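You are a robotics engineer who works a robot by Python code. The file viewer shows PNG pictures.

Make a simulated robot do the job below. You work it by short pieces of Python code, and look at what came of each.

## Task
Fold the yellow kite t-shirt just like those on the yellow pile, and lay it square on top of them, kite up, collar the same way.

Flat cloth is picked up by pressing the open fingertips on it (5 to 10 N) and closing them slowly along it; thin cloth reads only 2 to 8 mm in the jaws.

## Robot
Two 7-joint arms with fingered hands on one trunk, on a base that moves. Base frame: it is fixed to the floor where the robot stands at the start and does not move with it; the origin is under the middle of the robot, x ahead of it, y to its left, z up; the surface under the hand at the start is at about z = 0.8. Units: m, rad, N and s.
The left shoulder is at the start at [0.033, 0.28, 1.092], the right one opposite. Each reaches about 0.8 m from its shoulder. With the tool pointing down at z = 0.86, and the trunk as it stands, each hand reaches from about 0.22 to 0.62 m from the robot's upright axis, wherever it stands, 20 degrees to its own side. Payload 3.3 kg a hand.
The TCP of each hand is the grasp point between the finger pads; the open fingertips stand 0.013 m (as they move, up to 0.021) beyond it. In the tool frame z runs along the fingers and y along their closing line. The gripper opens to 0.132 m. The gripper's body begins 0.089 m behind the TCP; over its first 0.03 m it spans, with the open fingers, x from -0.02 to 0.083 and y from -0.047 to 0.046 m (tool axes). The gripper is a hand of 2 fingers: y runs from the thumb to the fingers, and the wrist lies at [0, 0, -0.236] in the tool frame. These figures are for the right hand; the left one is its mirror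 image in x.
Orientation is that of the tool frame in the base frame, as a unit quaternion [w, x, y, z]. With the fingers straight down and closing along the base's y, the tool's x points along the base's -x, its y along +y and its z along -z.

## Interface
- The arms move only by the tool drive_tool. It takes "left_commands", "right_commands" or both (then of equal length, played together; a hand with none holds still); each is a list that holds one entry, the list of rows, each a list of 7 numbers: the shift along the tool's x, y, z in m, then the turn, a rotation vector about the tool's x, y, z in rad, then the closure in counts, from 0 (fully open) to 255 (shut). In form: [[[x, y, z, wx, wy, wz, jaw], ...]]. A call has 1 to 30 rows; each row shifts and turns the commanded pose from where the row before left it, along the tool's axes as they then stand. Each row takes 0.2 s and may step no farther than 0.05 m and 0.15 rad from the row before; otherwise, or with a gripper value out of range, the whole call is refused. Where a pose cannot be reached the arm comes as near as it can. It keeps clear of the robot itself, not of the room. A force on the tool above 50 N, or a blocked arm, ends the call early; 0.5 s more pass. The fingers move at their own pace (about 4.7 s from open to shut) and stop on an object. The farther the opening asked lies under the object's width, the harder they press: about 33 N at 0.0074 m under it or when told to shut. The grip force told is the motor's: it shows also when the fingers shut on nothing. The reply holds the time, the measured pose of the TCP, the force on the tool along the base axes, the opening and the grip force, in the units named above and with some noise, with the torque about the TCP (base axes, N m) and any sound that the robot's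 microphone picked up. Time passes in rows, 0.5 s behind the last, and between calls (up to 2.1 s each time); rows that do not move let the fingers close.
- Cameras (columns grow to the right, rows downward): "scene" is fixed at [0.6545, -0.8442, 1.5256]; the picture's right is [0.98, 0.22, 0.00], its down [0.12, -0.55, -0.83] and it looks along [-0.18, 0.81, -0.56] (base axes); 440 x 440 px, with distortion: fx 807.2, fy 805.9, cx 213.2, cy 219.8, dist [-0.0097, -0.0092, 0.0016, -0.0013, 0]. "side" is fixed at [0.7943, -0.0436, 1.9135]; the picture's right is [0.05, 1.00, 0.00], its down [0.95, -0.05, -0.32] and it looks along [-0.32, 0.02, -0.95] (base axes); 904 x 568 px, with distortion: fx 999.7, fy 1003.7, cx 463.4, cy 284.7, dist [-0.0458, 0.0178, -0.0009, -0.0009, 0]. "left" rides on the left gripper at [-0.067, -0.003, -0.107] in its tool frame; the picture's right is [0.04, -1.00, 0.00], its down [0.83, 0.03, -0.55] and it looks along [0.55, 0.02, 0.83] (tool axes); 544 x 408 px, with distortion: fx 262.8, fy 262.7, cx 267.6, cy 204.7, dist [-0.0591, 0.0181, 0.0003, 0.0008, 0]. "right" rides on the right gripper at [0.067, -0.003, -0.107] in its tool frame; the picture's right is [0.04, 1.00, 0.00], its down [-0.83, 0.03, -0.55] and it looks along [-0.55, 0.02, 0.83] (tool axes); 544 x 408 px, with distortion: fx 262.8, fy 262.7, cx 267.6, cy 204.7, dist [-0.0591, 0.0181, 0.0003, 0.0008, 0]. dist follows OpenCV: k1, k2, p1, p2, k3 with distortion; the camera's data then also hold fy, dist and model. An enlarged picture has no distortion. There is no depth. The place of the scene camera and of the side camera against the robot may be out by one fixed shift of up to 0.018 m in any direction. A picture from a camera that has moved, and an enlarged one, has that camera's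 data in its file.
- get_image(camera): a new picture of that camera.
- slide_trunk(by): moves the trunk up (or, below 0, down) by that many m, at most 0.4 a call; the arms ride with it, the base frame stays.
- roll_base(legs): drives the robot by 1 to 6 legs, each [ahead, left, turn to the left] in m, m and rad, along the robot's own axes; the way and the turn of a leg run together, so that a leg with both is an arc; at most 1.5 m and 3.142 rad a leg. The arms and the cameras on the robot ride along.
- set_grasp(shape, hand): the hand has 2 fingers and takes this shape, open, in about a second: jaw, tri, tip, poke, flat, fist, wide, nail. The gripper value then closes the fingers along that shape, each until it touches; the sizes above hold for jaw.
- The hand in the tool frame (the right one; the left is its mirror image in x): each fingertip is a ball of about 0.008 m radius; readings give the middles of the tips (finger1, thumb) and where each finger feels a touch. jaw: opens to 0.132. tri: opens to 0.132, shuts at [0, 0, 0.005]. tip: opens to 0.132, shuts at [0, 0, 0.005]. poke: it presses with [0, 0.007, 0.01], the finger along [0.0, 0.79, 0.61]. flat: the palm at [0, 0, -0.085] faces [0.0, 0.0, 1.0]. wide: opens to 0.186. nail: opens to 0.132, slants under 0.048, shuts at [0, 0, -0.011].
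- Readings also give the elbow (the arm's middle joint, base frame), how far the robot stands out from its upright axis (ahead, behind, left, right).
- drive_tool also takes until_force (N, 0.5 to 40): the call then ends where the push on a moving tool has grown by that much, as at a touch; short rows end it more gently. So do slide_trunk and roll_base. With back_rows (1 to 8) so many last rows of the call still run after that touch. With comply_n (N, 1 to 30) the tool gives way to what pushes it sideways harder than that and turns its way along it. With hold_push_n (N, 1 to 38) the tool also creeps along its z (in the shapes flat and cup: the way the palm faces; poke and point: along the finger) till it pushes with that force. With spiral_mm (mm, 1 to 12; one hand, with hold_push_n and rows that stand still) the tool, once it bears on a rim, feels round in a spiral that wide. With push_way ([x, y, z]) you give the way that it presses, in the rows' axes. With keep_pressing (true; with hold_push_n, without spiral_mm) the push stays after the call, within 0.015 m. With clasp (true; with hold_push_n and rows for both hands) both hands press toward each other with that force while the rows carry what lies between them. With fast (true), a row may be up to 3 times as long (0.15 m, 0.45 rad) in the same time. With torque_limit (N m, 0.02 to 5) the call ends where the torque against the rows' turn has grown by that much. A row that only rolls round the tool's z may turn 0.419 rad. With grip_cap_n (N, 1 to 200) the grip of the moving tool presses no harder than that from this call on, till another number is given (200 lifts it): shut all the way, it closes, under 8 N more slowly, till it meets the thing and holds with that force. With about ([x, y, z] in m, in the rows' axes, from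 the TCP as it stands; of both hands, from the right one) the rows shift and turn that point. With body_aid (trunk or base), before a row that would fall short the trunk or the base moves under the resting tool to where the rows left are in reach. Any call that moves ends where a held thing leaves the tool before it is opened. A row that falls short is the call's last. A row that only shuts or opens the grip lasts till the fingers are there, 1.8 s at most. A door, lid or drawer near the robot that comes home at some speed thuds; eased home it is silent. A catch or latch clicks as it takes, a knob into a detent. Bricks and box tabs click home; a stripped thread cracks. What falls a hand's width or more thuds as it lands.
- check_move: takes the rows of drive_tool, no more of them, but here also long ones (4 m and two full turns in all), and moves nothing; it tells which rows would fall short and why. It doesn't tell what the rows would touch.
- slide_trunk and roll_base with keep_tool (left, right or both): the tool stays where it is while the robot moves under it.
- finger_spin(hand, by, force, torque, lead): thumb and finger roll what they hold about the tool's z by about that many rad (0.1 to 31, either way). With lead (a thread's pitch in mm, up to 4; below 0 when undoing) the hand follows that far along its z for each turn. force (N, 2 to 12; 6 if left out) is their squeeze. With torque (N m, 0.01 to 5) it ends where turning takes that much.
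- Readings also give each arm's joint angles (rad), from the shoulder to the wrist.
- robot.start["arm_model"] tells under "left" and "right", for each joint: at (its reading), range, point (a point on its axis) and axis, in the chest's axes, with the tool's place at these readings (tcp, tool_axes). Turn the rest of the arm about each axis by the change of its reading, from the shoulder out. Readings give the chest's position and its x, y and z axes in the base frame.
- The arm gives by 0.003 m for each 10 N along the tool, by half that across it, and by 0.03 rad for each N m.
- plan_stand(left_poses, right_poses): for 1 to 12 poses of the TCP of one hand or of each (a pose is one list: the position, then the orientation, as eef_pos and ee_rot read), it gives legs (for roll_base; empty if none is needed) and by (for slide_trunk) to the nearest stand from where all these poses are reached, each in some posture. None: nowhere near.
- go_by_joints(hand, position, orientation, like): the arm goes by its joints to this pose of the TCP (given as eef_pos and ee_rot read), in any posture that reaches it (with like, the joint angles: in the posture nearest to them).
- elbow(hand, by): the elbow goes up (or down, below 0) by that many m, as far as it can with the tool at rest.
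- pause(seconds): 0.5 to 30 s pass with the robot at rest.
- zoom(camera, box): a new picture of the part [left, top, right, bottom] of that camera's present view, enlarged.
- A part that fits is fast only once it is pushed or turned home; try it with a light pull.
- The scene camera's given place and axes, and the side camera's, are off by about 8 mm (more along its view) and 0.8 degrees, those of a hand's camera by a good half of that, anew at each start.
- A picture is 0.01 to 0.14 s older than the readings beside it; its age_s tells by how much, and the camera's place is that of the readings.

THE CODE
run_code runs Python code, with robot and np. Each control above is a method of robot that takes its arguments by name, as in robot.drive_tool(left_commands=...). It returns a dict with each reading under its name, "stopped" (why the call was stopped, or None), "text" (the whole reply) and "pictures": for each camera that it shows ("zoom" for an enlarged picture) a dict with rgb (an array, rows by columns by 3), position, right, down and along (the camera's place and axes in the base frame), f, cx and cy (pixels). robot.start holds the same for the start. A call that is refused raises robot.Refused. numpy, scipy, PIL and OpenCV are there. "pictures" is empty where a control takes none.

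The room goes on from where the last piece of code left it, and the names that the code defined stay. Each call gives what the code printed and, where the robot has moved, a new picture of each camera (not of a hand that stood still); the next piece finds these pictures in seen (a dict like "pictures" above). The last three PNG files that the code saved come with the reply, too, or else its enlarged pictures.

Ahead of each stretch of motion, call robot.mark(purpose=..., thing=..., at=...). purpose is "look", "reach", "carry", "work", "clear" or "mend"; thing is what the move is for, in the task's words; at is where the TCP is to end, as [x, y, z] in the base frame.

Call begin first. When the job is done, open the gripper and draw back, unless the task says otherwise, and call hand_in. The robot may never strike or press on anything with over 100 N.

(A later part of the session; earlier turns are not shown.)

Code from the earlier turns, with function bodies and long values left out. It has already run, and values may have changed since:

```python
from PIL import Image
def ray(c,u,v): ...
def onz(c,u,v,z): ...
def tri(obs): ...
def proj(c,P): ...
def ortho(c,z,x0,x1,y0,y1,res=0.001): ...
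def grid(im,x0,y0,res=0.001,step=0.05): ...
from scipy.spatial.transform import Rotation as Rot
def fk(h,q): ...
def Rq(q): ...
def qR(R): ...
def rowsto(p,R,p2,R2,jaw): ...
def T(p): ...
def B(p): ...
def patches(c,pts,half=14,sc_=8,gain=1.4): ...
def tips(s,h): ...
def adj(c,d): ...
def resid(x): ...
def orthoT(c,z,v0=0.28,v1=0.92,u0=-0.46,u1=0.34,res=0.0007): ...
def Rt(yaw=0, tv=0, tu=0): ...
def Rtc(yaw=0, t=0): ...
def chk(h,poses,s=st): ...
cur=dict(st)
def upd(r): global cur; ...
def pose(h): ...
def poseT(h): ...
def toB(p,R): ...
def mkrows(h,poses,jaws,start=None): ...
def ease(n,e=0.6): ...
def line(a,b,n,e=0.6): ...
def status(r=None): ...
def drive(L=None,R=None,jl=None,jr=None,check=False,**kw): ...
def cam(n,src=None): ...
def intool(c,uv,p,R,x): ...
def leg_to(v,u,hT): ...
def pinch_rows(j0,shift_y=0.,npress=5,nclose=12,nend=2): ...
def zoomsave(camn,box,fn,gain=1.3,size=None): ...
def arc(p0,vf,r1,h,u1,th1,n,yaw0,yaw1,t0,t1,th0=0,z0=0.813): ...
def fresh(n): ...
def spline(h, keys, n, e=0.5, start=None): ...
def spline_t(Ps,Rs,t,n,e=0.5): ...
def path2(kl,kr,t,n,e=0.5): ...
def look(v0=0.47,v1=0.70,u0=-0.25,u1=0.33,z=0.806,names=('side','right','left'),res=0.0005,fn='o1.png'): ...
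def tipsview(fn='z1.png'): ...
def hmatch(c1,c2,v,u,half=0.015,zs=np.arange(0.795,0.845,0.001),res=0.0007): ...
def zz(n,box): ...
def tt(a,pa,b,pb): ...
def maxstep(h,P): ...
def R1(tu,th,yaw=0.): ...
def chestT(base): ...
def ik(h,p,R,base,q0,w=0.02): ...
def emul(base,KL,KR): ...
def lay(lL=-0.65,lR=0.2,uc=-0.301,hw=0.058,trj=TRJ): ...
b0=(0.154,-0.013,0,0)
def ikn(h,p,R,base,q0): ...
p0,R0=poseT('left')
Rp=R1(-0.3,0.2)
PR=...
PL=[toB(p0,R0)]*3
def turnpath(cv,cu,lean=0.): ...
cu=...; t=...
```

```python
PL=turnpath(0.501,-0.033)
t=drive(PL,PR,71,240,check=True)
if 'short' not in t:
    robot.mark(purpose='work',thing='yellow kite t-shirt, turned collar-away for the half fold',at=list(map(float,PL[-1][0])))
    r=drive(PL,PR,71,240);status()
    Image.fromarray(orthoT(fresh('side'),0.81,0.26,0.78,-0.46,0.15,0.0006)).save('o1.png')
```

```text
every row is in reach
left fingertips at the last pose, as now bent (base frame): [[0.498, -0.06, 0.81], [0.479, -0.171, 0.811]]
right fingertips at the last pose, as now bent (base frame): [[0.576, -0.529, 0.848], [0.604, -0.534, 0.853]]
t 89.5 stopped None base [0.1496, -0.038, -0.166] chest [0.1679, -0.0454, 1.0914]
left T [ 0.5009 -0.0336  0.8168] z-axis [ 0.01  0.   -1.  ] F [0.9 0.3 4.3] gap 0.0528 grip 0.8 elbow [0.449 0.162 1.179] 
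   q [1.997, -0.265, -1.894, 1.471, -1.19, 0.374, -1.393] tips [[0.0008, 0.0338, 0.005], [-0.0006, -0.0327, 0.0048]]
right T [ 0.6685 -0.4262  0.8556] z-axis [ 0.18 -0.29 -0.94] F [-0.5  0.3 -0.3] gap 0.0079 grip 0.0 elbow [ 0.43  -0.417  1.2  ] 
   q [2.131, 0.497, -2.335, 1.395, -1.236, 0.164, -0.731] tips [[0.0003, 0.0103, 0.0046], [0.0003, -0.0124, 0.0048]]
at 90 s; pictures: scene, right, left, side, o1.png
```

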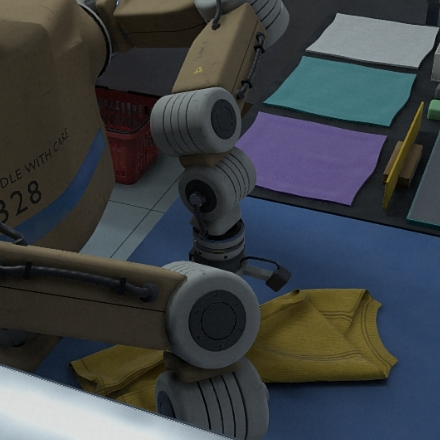

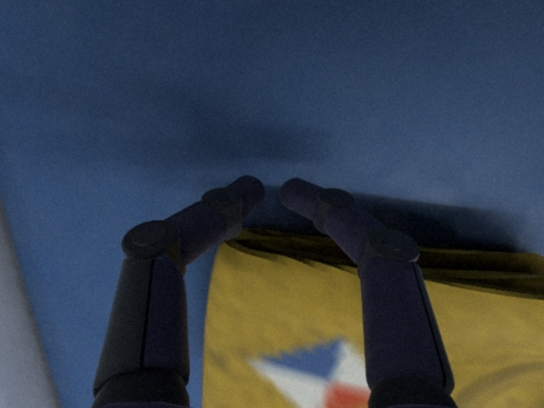

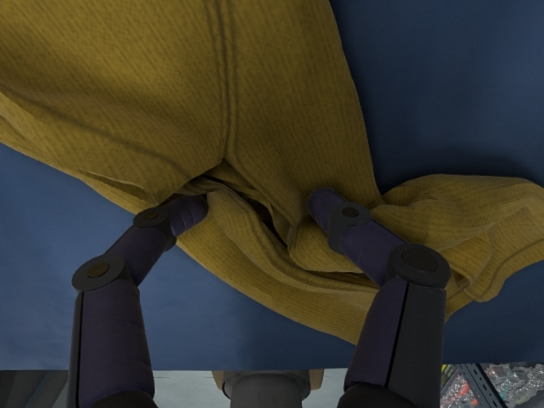

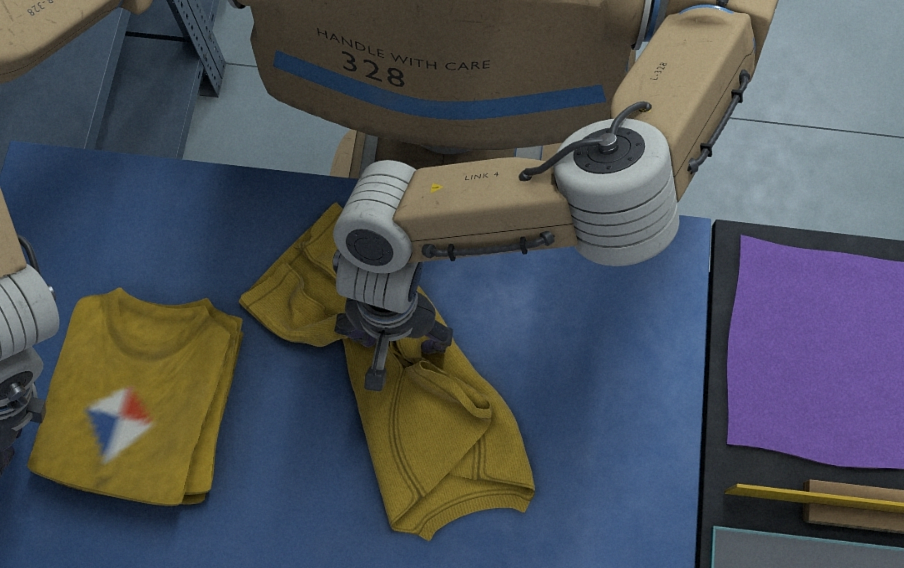

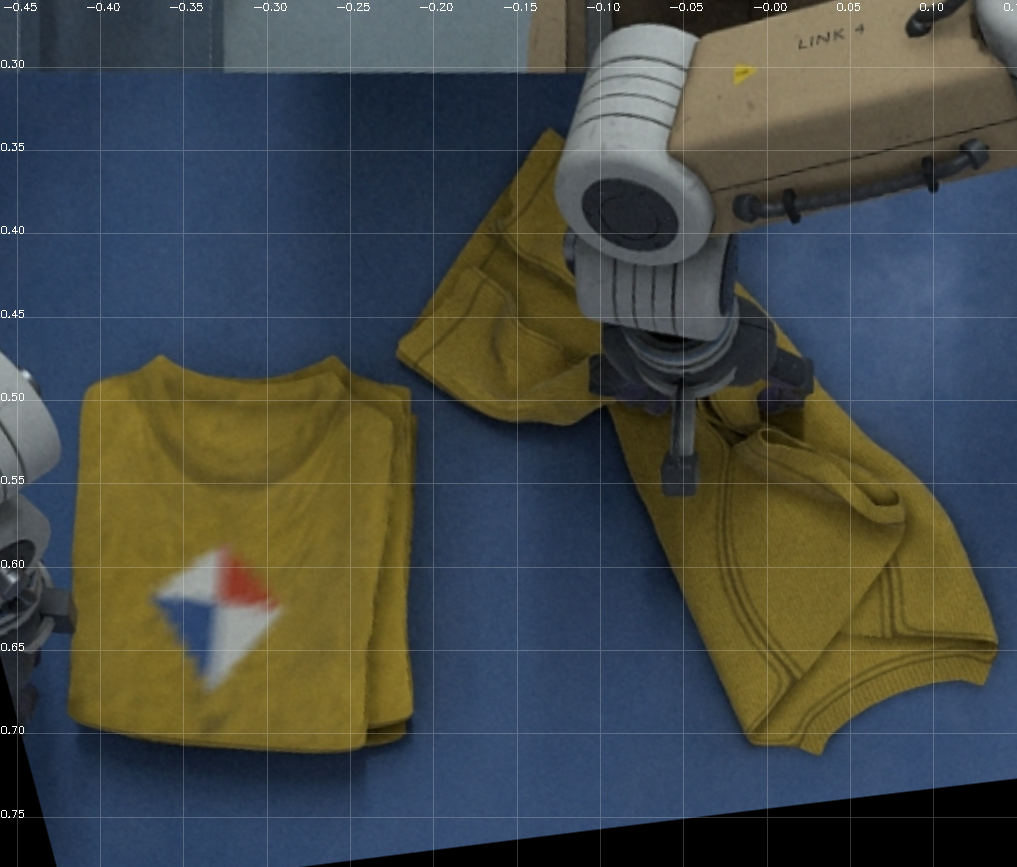

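```python
print(r['text'])
zoomsave('left',[0,0,544,408],'z1.png',1.7,(1360,1020))
zoomsave('side',[220,180,560,560],'z2.png',1.6,(1400,884))
zoomsave('scene',[50,240,410,440],'z3.png',1.8,(1100,1100))
```

```text
time_s: 89.5
left_eef_pos: [0.4886, -0.1154, 0.8168]
left_ee_rot: [0.005, 0.085, 0.996, 0.001]
left_contact_force: [0.9, 0.2, 4.3]
left_moment: [0.16, 0.03, 0.04]
left_finger_gap: 0.0528
left_gripper_force: 0.8
left_shape: jaw
left_fingertips: [[0.0008, 0.0338, 0.005], [-0.0006, -0.0327, 0.0048]]
left_joint angles: [1.997, -0.265, -1.894, 1.471, -1.19, 0.374, -1.393]
left_elbow: [0.469, 0.086, 1.179]
right_eef_pos: [0.5894, -0.5302, 0.8556]
right_ee_rot: [-0.051, -0.624, 0.761, -0.169]
right_contact_force: [-0.4, 0.4, -0.3]
right_moment: [-0.09, -0.09, 0.01]
right_finger_gap: 0.0079
right_gripper_force: 0.0
right_shape: jaw
right_fingertips: [[0.0003, 0.0103, 0.0046], [0.0003, -0.0124, 0.0048]]
right_joint angles: [2.131, 0.497, -2.335, 1.395, -1.236, 0.164, -0.731]
right_elbow: [0.356, -0.482, 1.2]
left joints allow a turn about the tool's z of: [0.0, -4.538]
right joints allow a turn about the tool's z of: [3.84, -2.269]
trunk travel left (down, up): [-0.374, 0.387]
robot x, y, heading: [0.1496, -0.038, -0.166]
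stands out: [0.56, 0.28, 0.34, 0.48]
chest position: [0.1679, -0.0454, 1.0914]
chest axes: [[0.9838, -0.1659, -0.0685], [0.1663, 0.9861, 0.0015], [0.0673, -0.0129, 0.9976]]
at 93 s; pictures: z1.png, z2.png, z3.png
```

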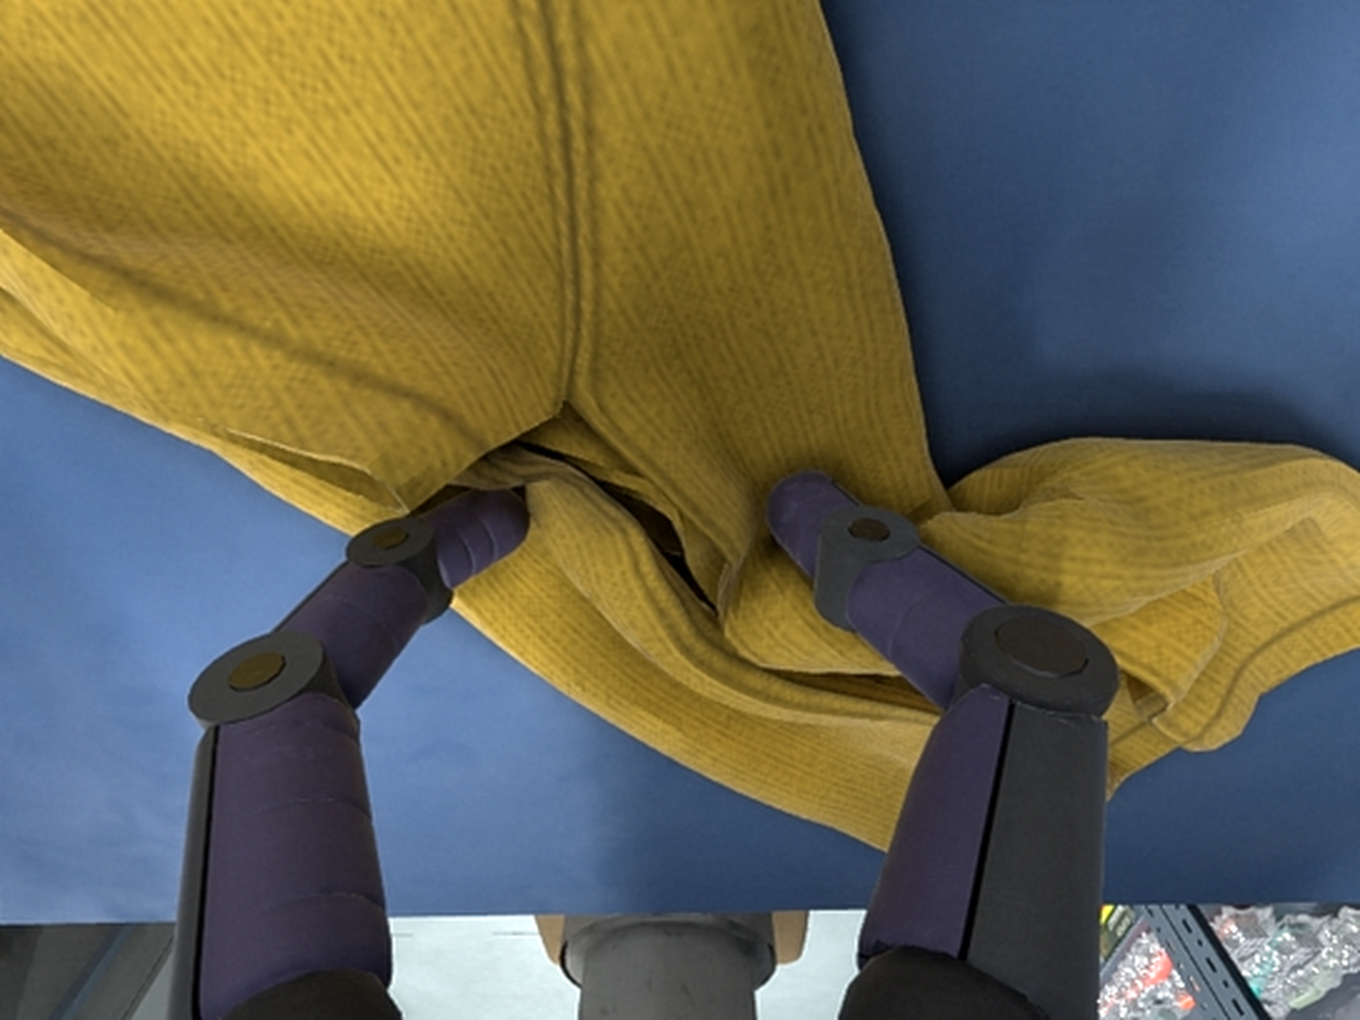

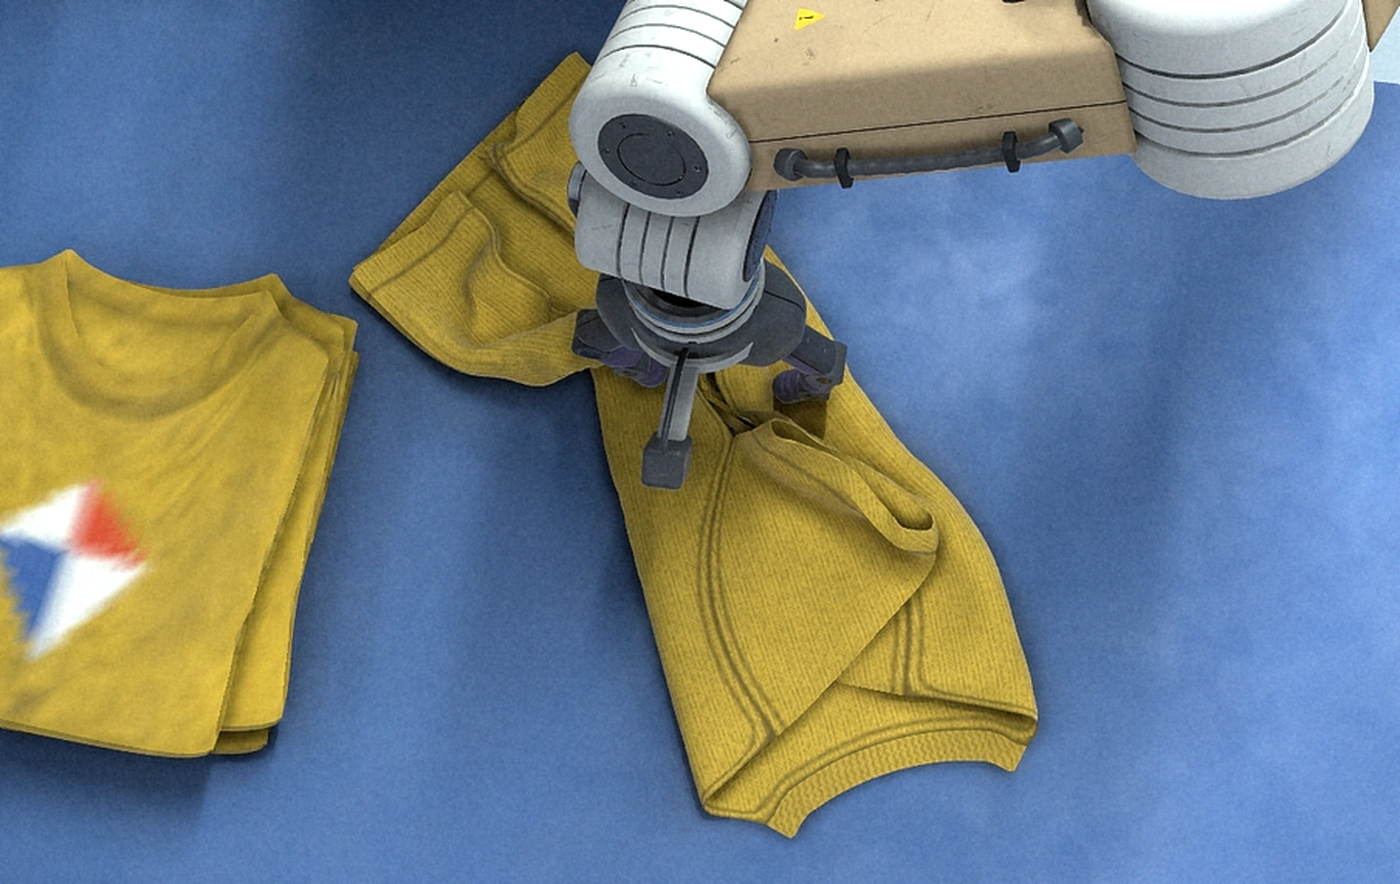

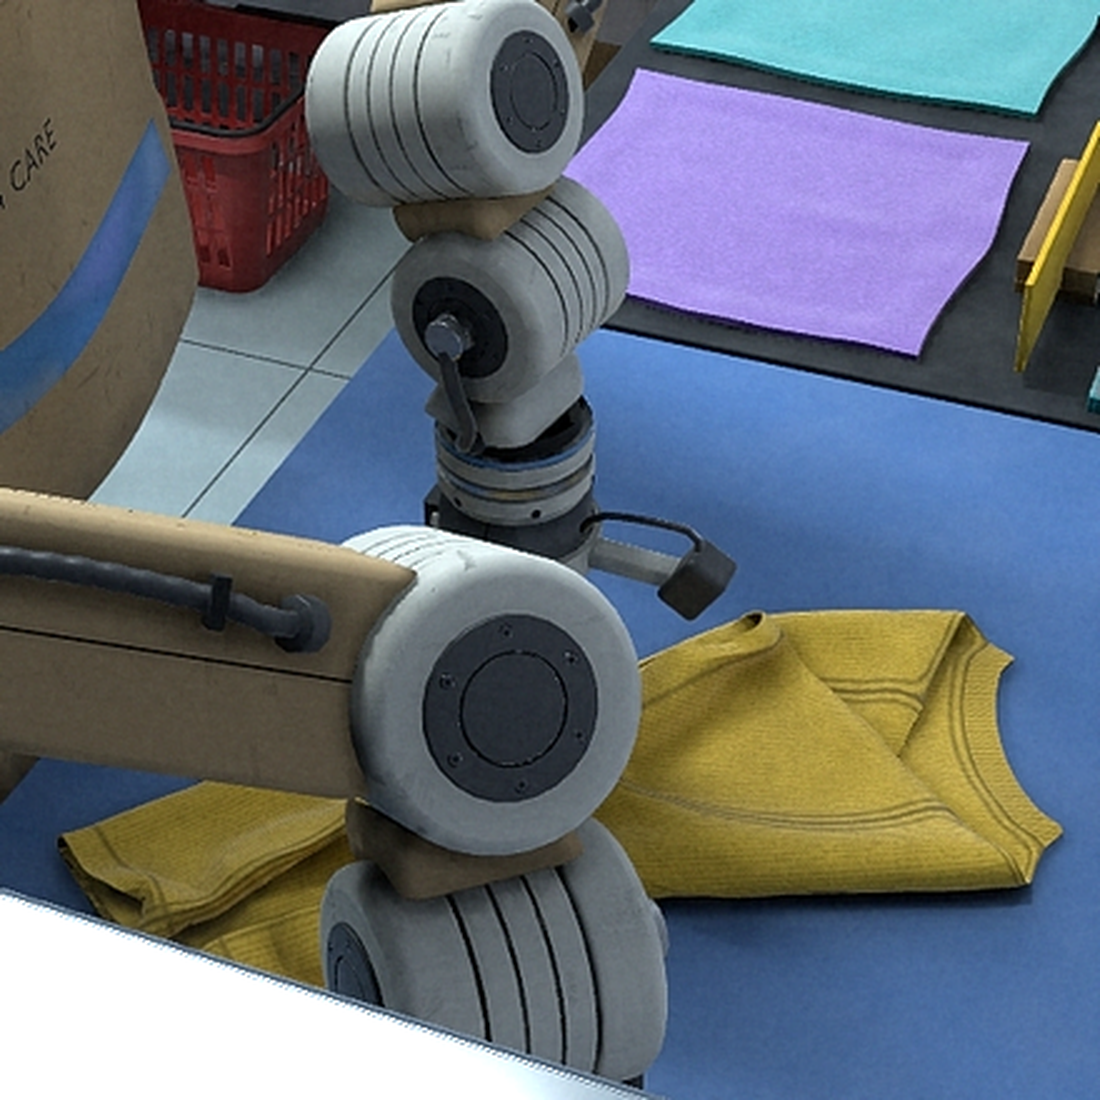

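```python
r=upd(robot.get_image(camera='side')) if False else cur
p0,R0=poseT('left')
PL=[toB([p0[0]+0.012*s,p0[1]+0.012*s,0.8172],Rot.from_rotvec([0,0,np.radians(40)*s]).as_matrix()@R0) for s in ease(14,0.4)]
PR=line(pose('right'),toB([0.668,-0.3905,0.8556],Rp),14,0.4)
jl=list(np.linspace(148,60,12))+[60,60]
t=drive(PL,PR,jl,238,check=True)
if 'short' not in t:
    robot.mark(purpose='mend',thing='bunched waist of the yellow kite t-shirt, and the top shirt of the yellow pile',at=list(map(float,PL[-1][0])))
    r=drive(PL,PR,jl,238);status()
    Image.fromarray(orthoT(fresh('side'),0.81,0.26,0.78,-0.46,0.2,0.0006)).save('o1.png')
    zoomsave('left',[0,0,544,408],'z1.png',1.7,(1088,816))
```

```text
every row is in reach
left fingertips at the last pose, as now bent (base frame): [[0.485, -0.076, 0.811], [0.519, -0.134, 0.812]]
right fingertips at the last pose, as now bent (base frame): [[0.585, -0.494, 0.848], [0.607, -0.498, 0.853]]
t 96.1 stopped None base [0.1496, -0.038, -0.166] chest [0.168, -0.0455, 1.0922]
left T [ 0.5129 -0.0228  0.8165] z-axis [ 0.    0.01 -1.  ] F [ 0.6 -0.9  1.6] gap 0.0436 grip 7.0 elbow [0.454 0.17  1.171] 
   q [1.955, -0.234, -1.871, 1.426, -1.25, 0.36, -0.778] tips [[0.0005, 0.0217, 0.0028], [0.0006, -0.0302, 0.003]]
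right T [ 0.6683 -0.3904  0.8555] z-axis [ 0.18 -0.29 -0.94] F [-0.1 -0.2  0.2] gap 0.0079 grip 0.1 elbow [ 0.439 -0.397  1.201] 
   q [2.114, 0.428, -2.29, 1.412, -1.264, 0.168, -0.648] tips [[-0.0003, 0.0127, 0.0065], [0.0003, -0.0127, 0.005]]
at 97 s; pictures: scene, right, left, side, o1.png, z1.png
```

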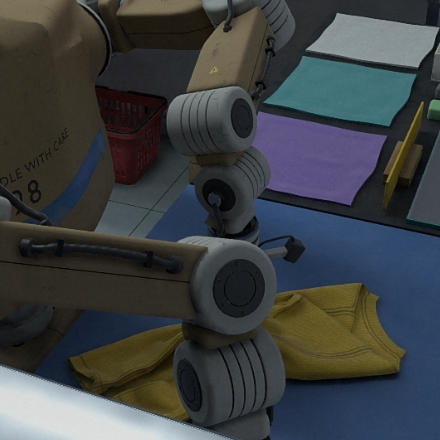

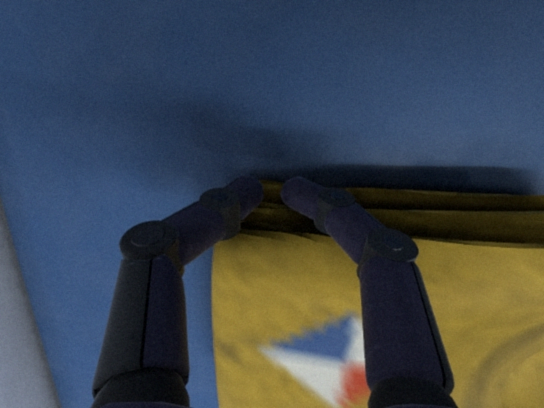

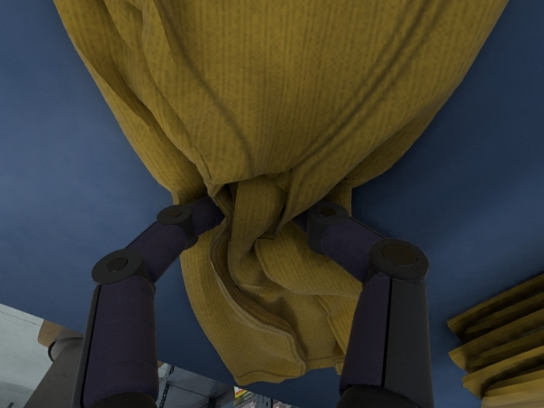

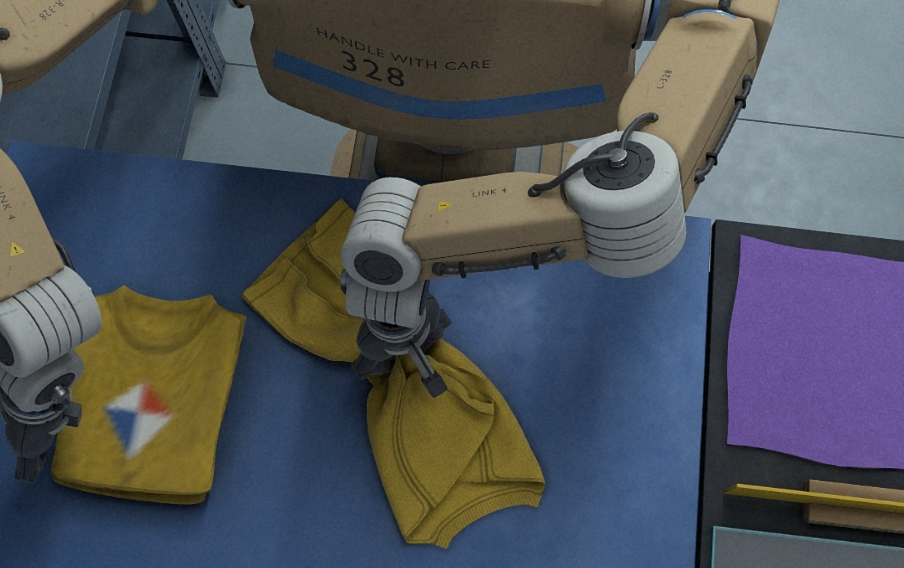

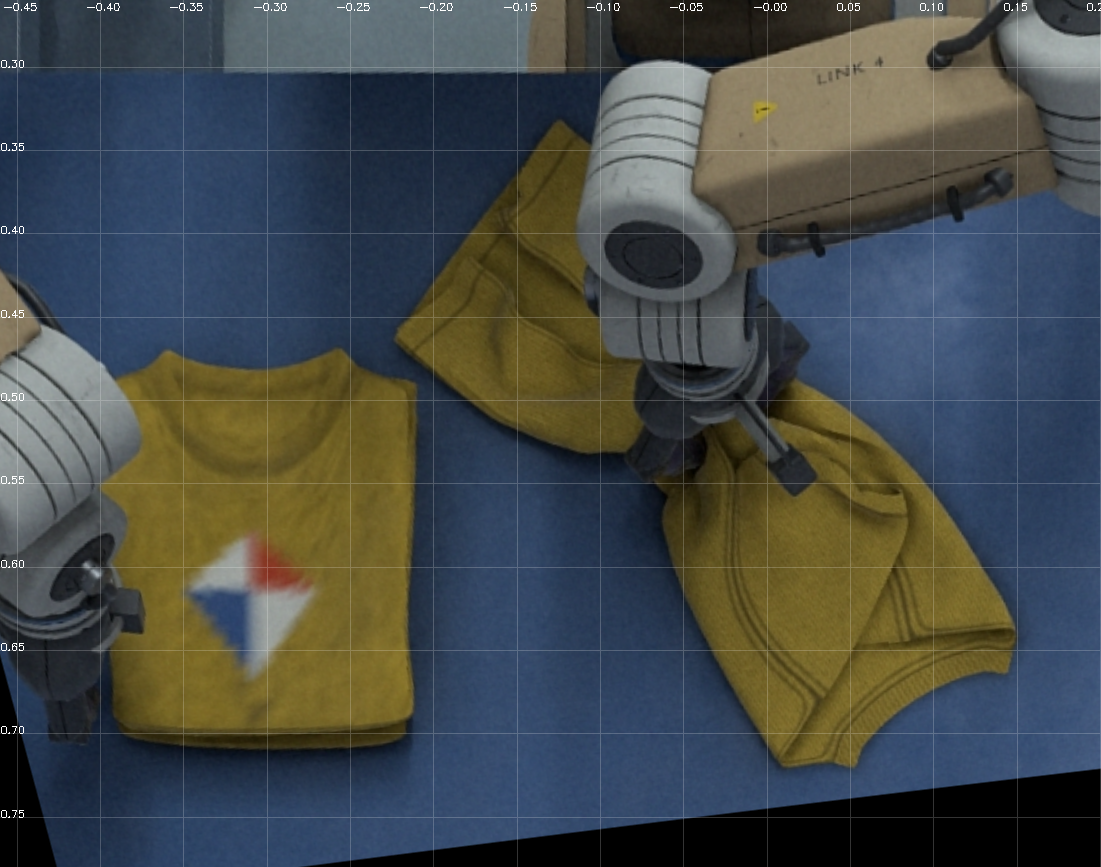

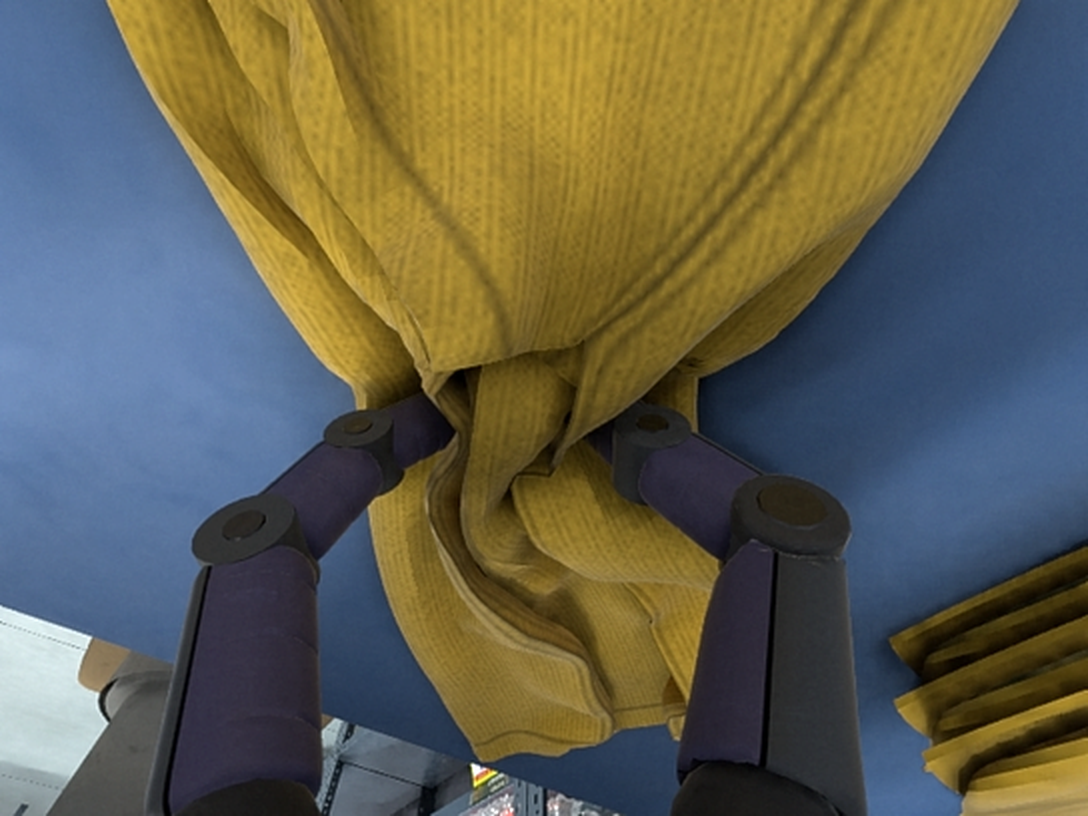

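```python
robot.mark(purpose='mend',thing='bunched waist of the yellow kite t-shirt',at=list(map(float,pose('left')[0])))
r=upd(robot.drive_tool(left_commands=[[[0,0,0,0,0,0,48]]]));status()
Image.fromarray(orthoT(fresh('side'),0.81,0.26,0.78,-0.46,0.2,0.0006)).save('o1.png')
zoomsave('left',[0,0,544,408],'z1.png',1.7,(1088,816))
```

```text
t 98.1 stopped None base [0.1496, -0.038, -0.166] chest [0.1678, -0.0454, 1.0925]
left T [ 0.5128 -0.0233  0.8179] z-axis [ 0.    0.01 -1.  ] F [-0.   0.1  8.9] gap 0.1076 grip 31.2 elbow [0.454 0.171 1.172] 
   q [1.958, -0.232, -1.868, 1.429, -1.25, 0.358, -0.778] tips [[0.0001, 0.0515, 0.0067], [0.0002, -0.0537, 0.0059]]
right T [ 0.6678 -0.3903  0.8556] z-axis [ 0.18 -0.29 -0.94] F [-0.   0.3  0.2] gap 0.0099 grip 0.0 elbow [ 0.439 -0.398  1.202] 
   q [2.114, 0.429, -2.288, 1.415, -1.265, 0.164, -0.644] tips [[-0.0003, 0.0111, 0.0045], [0.0003, -0.0127, 0.005]]
at 99 s; pictures: scene, left, side, o1.png, z1.png
```

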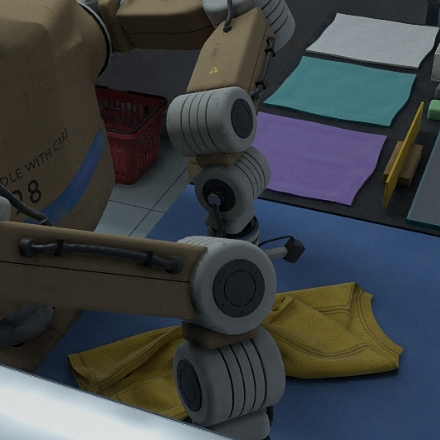

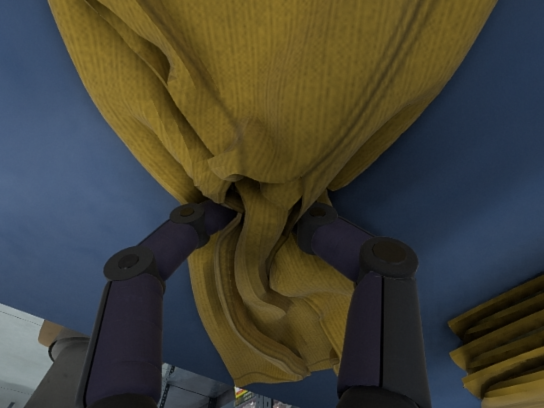

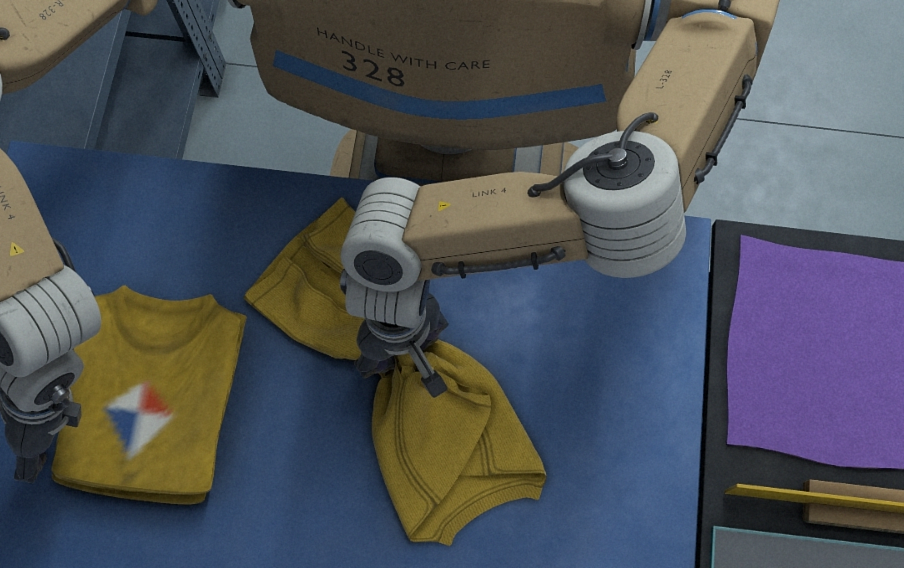

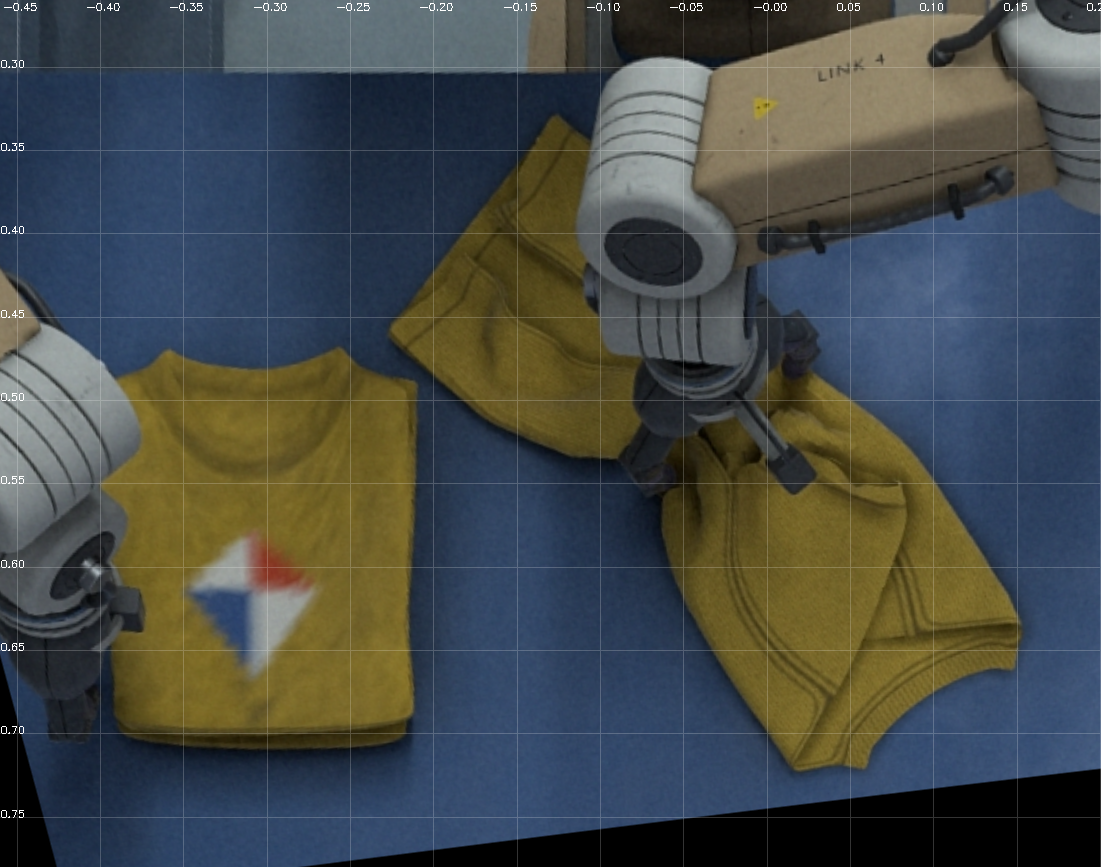

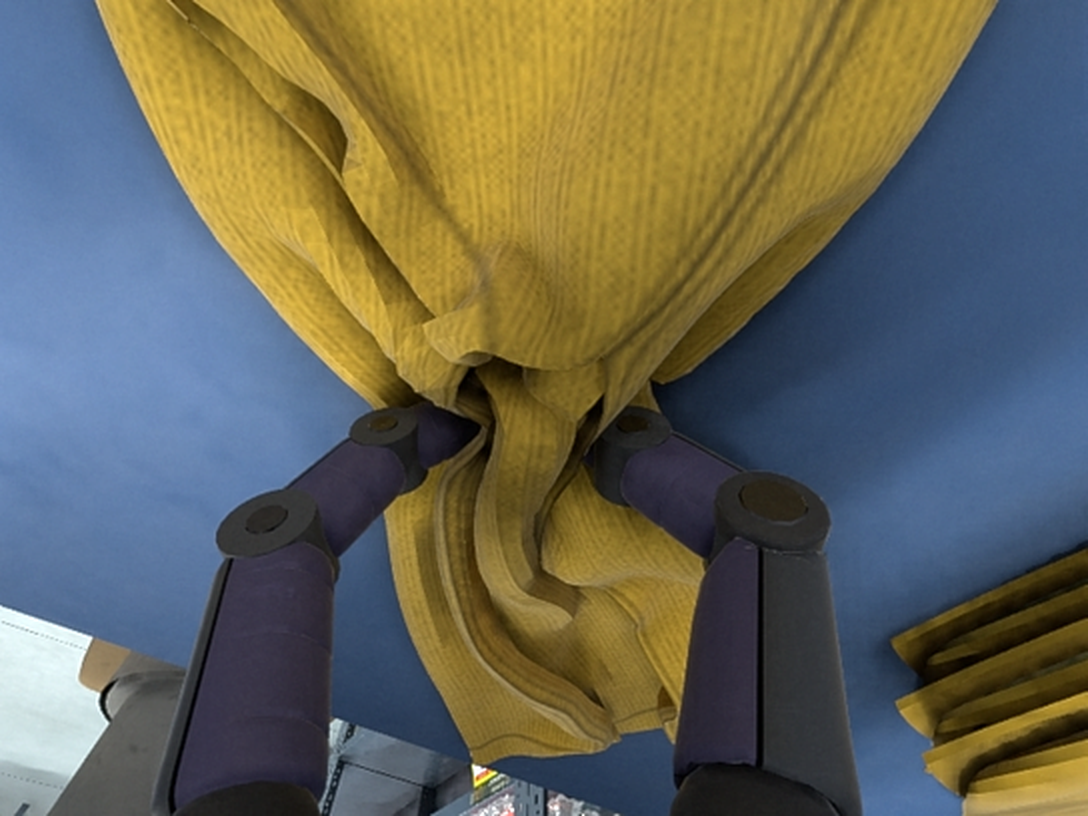

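```python
print(r['text'][:900])
r=upd(robot.pause(seconds=0.5));print(r['text'][:900])
cl=fresh('left');print(cl['age_s'])
p,R=pose('left')
print([proj(cl,p+R@np.array(t)) for t in cur['left_fingertips']])
zoomsave('left',[120,100,420,325],'z1.png',1.9,(1088,816))
```

```text
time_s: 98.1
left_eef_pos: [0.502, -0.1072, 0.8179]
left_ee_rot: [0.002, -0.259, 0.966, 0.003]
left_contact_force: [0.0, 0.1, 8.9]
left_mean force: [0.34, -0.36, 3.01]
left_moment: [0.0, 0.02, 0.01]
left_finger_gap: 0.1076
left_gripper_force: 31.2
left_shape: jaw
left_fingertips: [[0.0001, 0.0515, 0.0067], [0.0002, -0.0537, 0.0059]]
left_joint angles: [1.958, -0.232, -1.868, 1.429, -1.25, 0.358, -0.778]
left_elbow: [0.476, 0.094, 1.172]
right_eef_pos: [0.5946, -0.4947, 0.8556]
right_ee_rot: [-0.051, -0.624, 0.761, -0.169]
right_contact_force: [0.0, 0.3, 0.2]
right_mean force: [0.01, 0.1, 0.31]
right_moment: [-0.02, -0.01, 0.0]
right_finger_gap: 0.0099
right_gripper_force: 0.0
right_shape: jaw
right_fingertips: [[-0.0003, 0.0111, 0.0045], [0.0003, -0.0127, 0.005]]
right_joint angles: [2.114, 0.429, -2.288, 1.415, -1.265, 0.164, -0.644]
right_elbow: [0.368, -0.465, 1.202]
left joints allow
time_s: 99.9
left_eef_pos: [0.5019, -0.1067, 0.8168]
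left_ee_rot: [0.001, -0.259, 0.966, 0.005]
left_contact_force: [0.6, -0.4, 2.9]
left_mean force: [0.23, -0.27, 2.64]
left_moment: [0.06, 0.1, 0.01]
left_finger_gap: 0.0198
left_gripper_force: 0.7
left_shape: jaw
left_fingertips: [[-0.0003, 0.0164, 0.004], [-0.0003, -0.0157, 0.0039]]
left_joint angles: [1.957, -0.234, -1.869, 1.426, -1.25, 0.36, -0.78]
left_elbow: [0.476, 0.093, 1.172]
right_eef_pos: [0.5948, -0.4947, 0.8553]
right_ee_rot: [-0.051, -0.624, 0.761, -0.169]
right_contact_force: [0.1, 0.3, 0.0]
right_mean force: [0.1, 0.24, -0.03]
right_moment: [-0.04, 0.02, -0.01]
right_finger_gap: 0.0099
right_gripper_force: 0.0
right_shape: jaw
right_fingertips: [[-0.0003, 0.0111, 0.0045], [0.0003, -0.0127, 0.005]]
right_joint angles: [2.112, 0.429, -2.288, 1.414, -1.264, 0.166, -0.644]
right_elbow: [0.368, -0.465, 1.201]
trunk travel le
0.05
[array([[230.7576, 205.9975]]), array([[294.1302, 203.5034]])]
at 100 s; pictures: scene, side, z1.png
```

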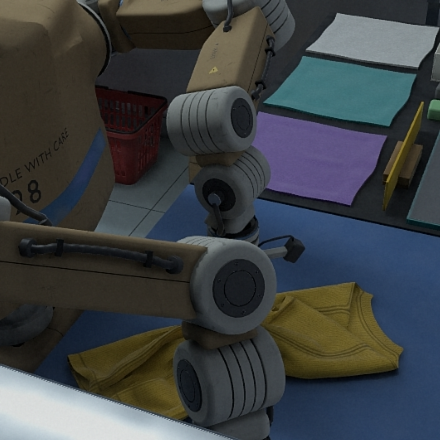

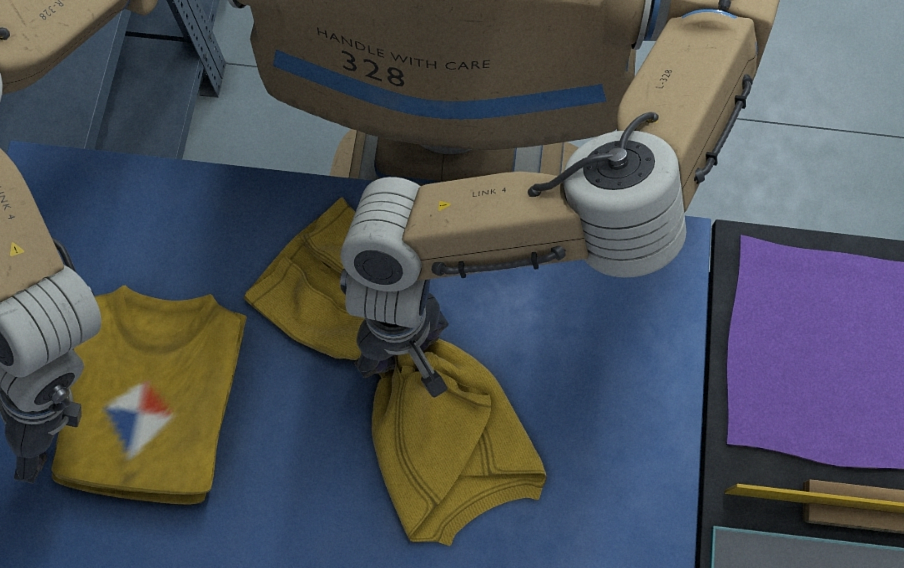

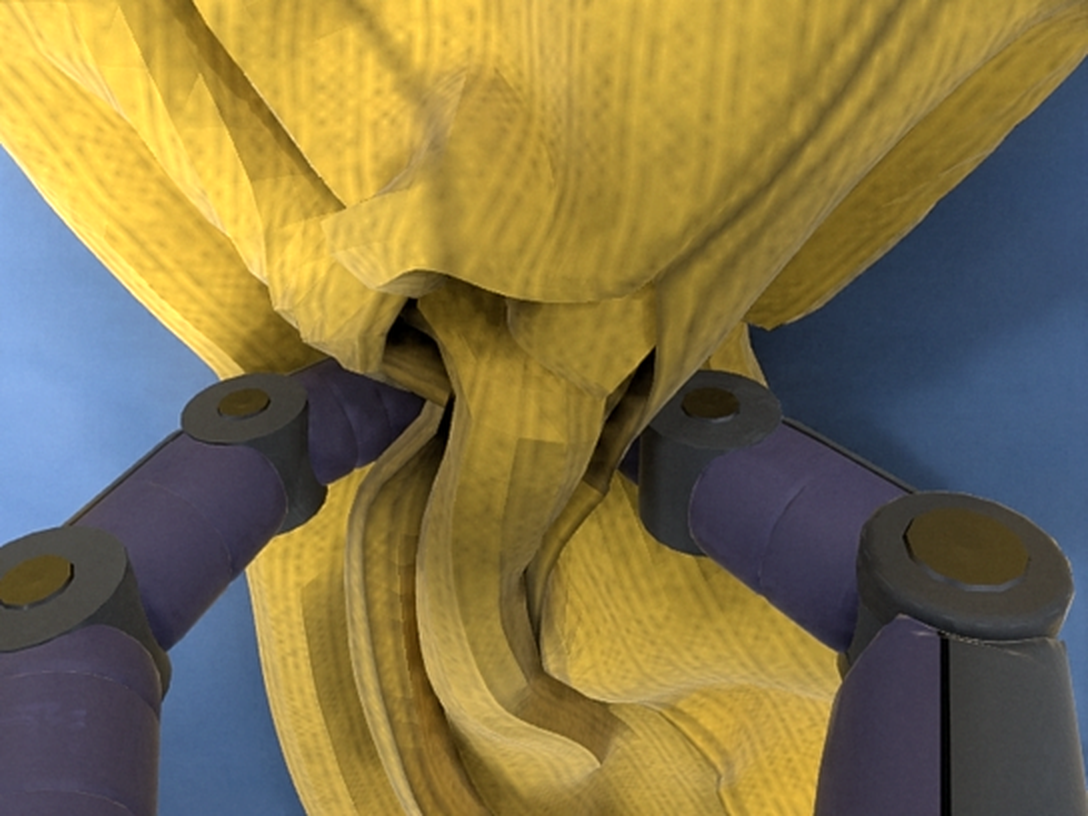

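```python
rows=[[0,0,-0.0007,0,0,0,0]]*4+[[0,0,-0.003,0,0,0,0],[0,0,-0.008,0,0,0,0],[0,0,-0.014,0,0,0,0],[0,0,-0.016,0,0,0,0],[0,0,-0.012,0,0,0,0],[0,0,-0.006,0,0,0,0]]
_,PR=path2(None,[([0.668,-0.402,0.862],Rp),([0.66,-0.40,0.91],Rp),([0.56,-0.30,0.925],R1(-0.1,0.1,-0.4))],[0.18,0.48,1],10,0.4)
print(maxstep('right',PR))
robot.mark(purpose='mend',thing='bunched waist of the yellow kite t-shirt',at=list(map(float,pose('left')[0]+[0,0,0.06])))
r=upd(robot.drive_tool(left_commands=[rows],right_commands=[mkrows('right',PR,[200]*10)]));status()
Image.fromarray(orthoT(fresh('side'),0.81,0.26,0.78,-0.46,0.2,0.0006)).save('o1.png')
zoomsave('left',[0,0,544,408],'z1.png',1.7,(1088,816))
```

```text
(np.float64(0.034), np.float64(0.105))
t 103.0 stopped None base [0.1496, -0.038, -0.166] chest [0.1676, -0.0453, 1.092]
left T [ 0.5129 -0.0223  0.8782] z-axis [-0.    0.01 -1.  ] F [ 0.1 -0.5 -0.5] gap 0.132 grip 0.0 elbow [0.434 0.173 1.223] 
   q [2.161, -0.227, -1.885, 1.445, -1.204, 0.559, -0.756] tips [[0.0004, 0.0736, 0.0042], [0.0002, -0.0744, 0.0047]]
right T [ 0.5591 -0.3003  0.9244] z-axis [ 0.07 -0.09 -0.99] F [-0.1  0.4 -0.1] gap 0.0294 grip 0.1 elbow [ 0.388 -0.417  1.267] 
   q [2.414, 0.506, -2.183, 1.878, -1.269, 0.482, 0.061] tips [[0.0, 0.0219, 0.0049], [0.0003, -0.0224, 0.0051]]
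at 103 s; pictures: scene, right, left, side, o1.png, z1.png
```

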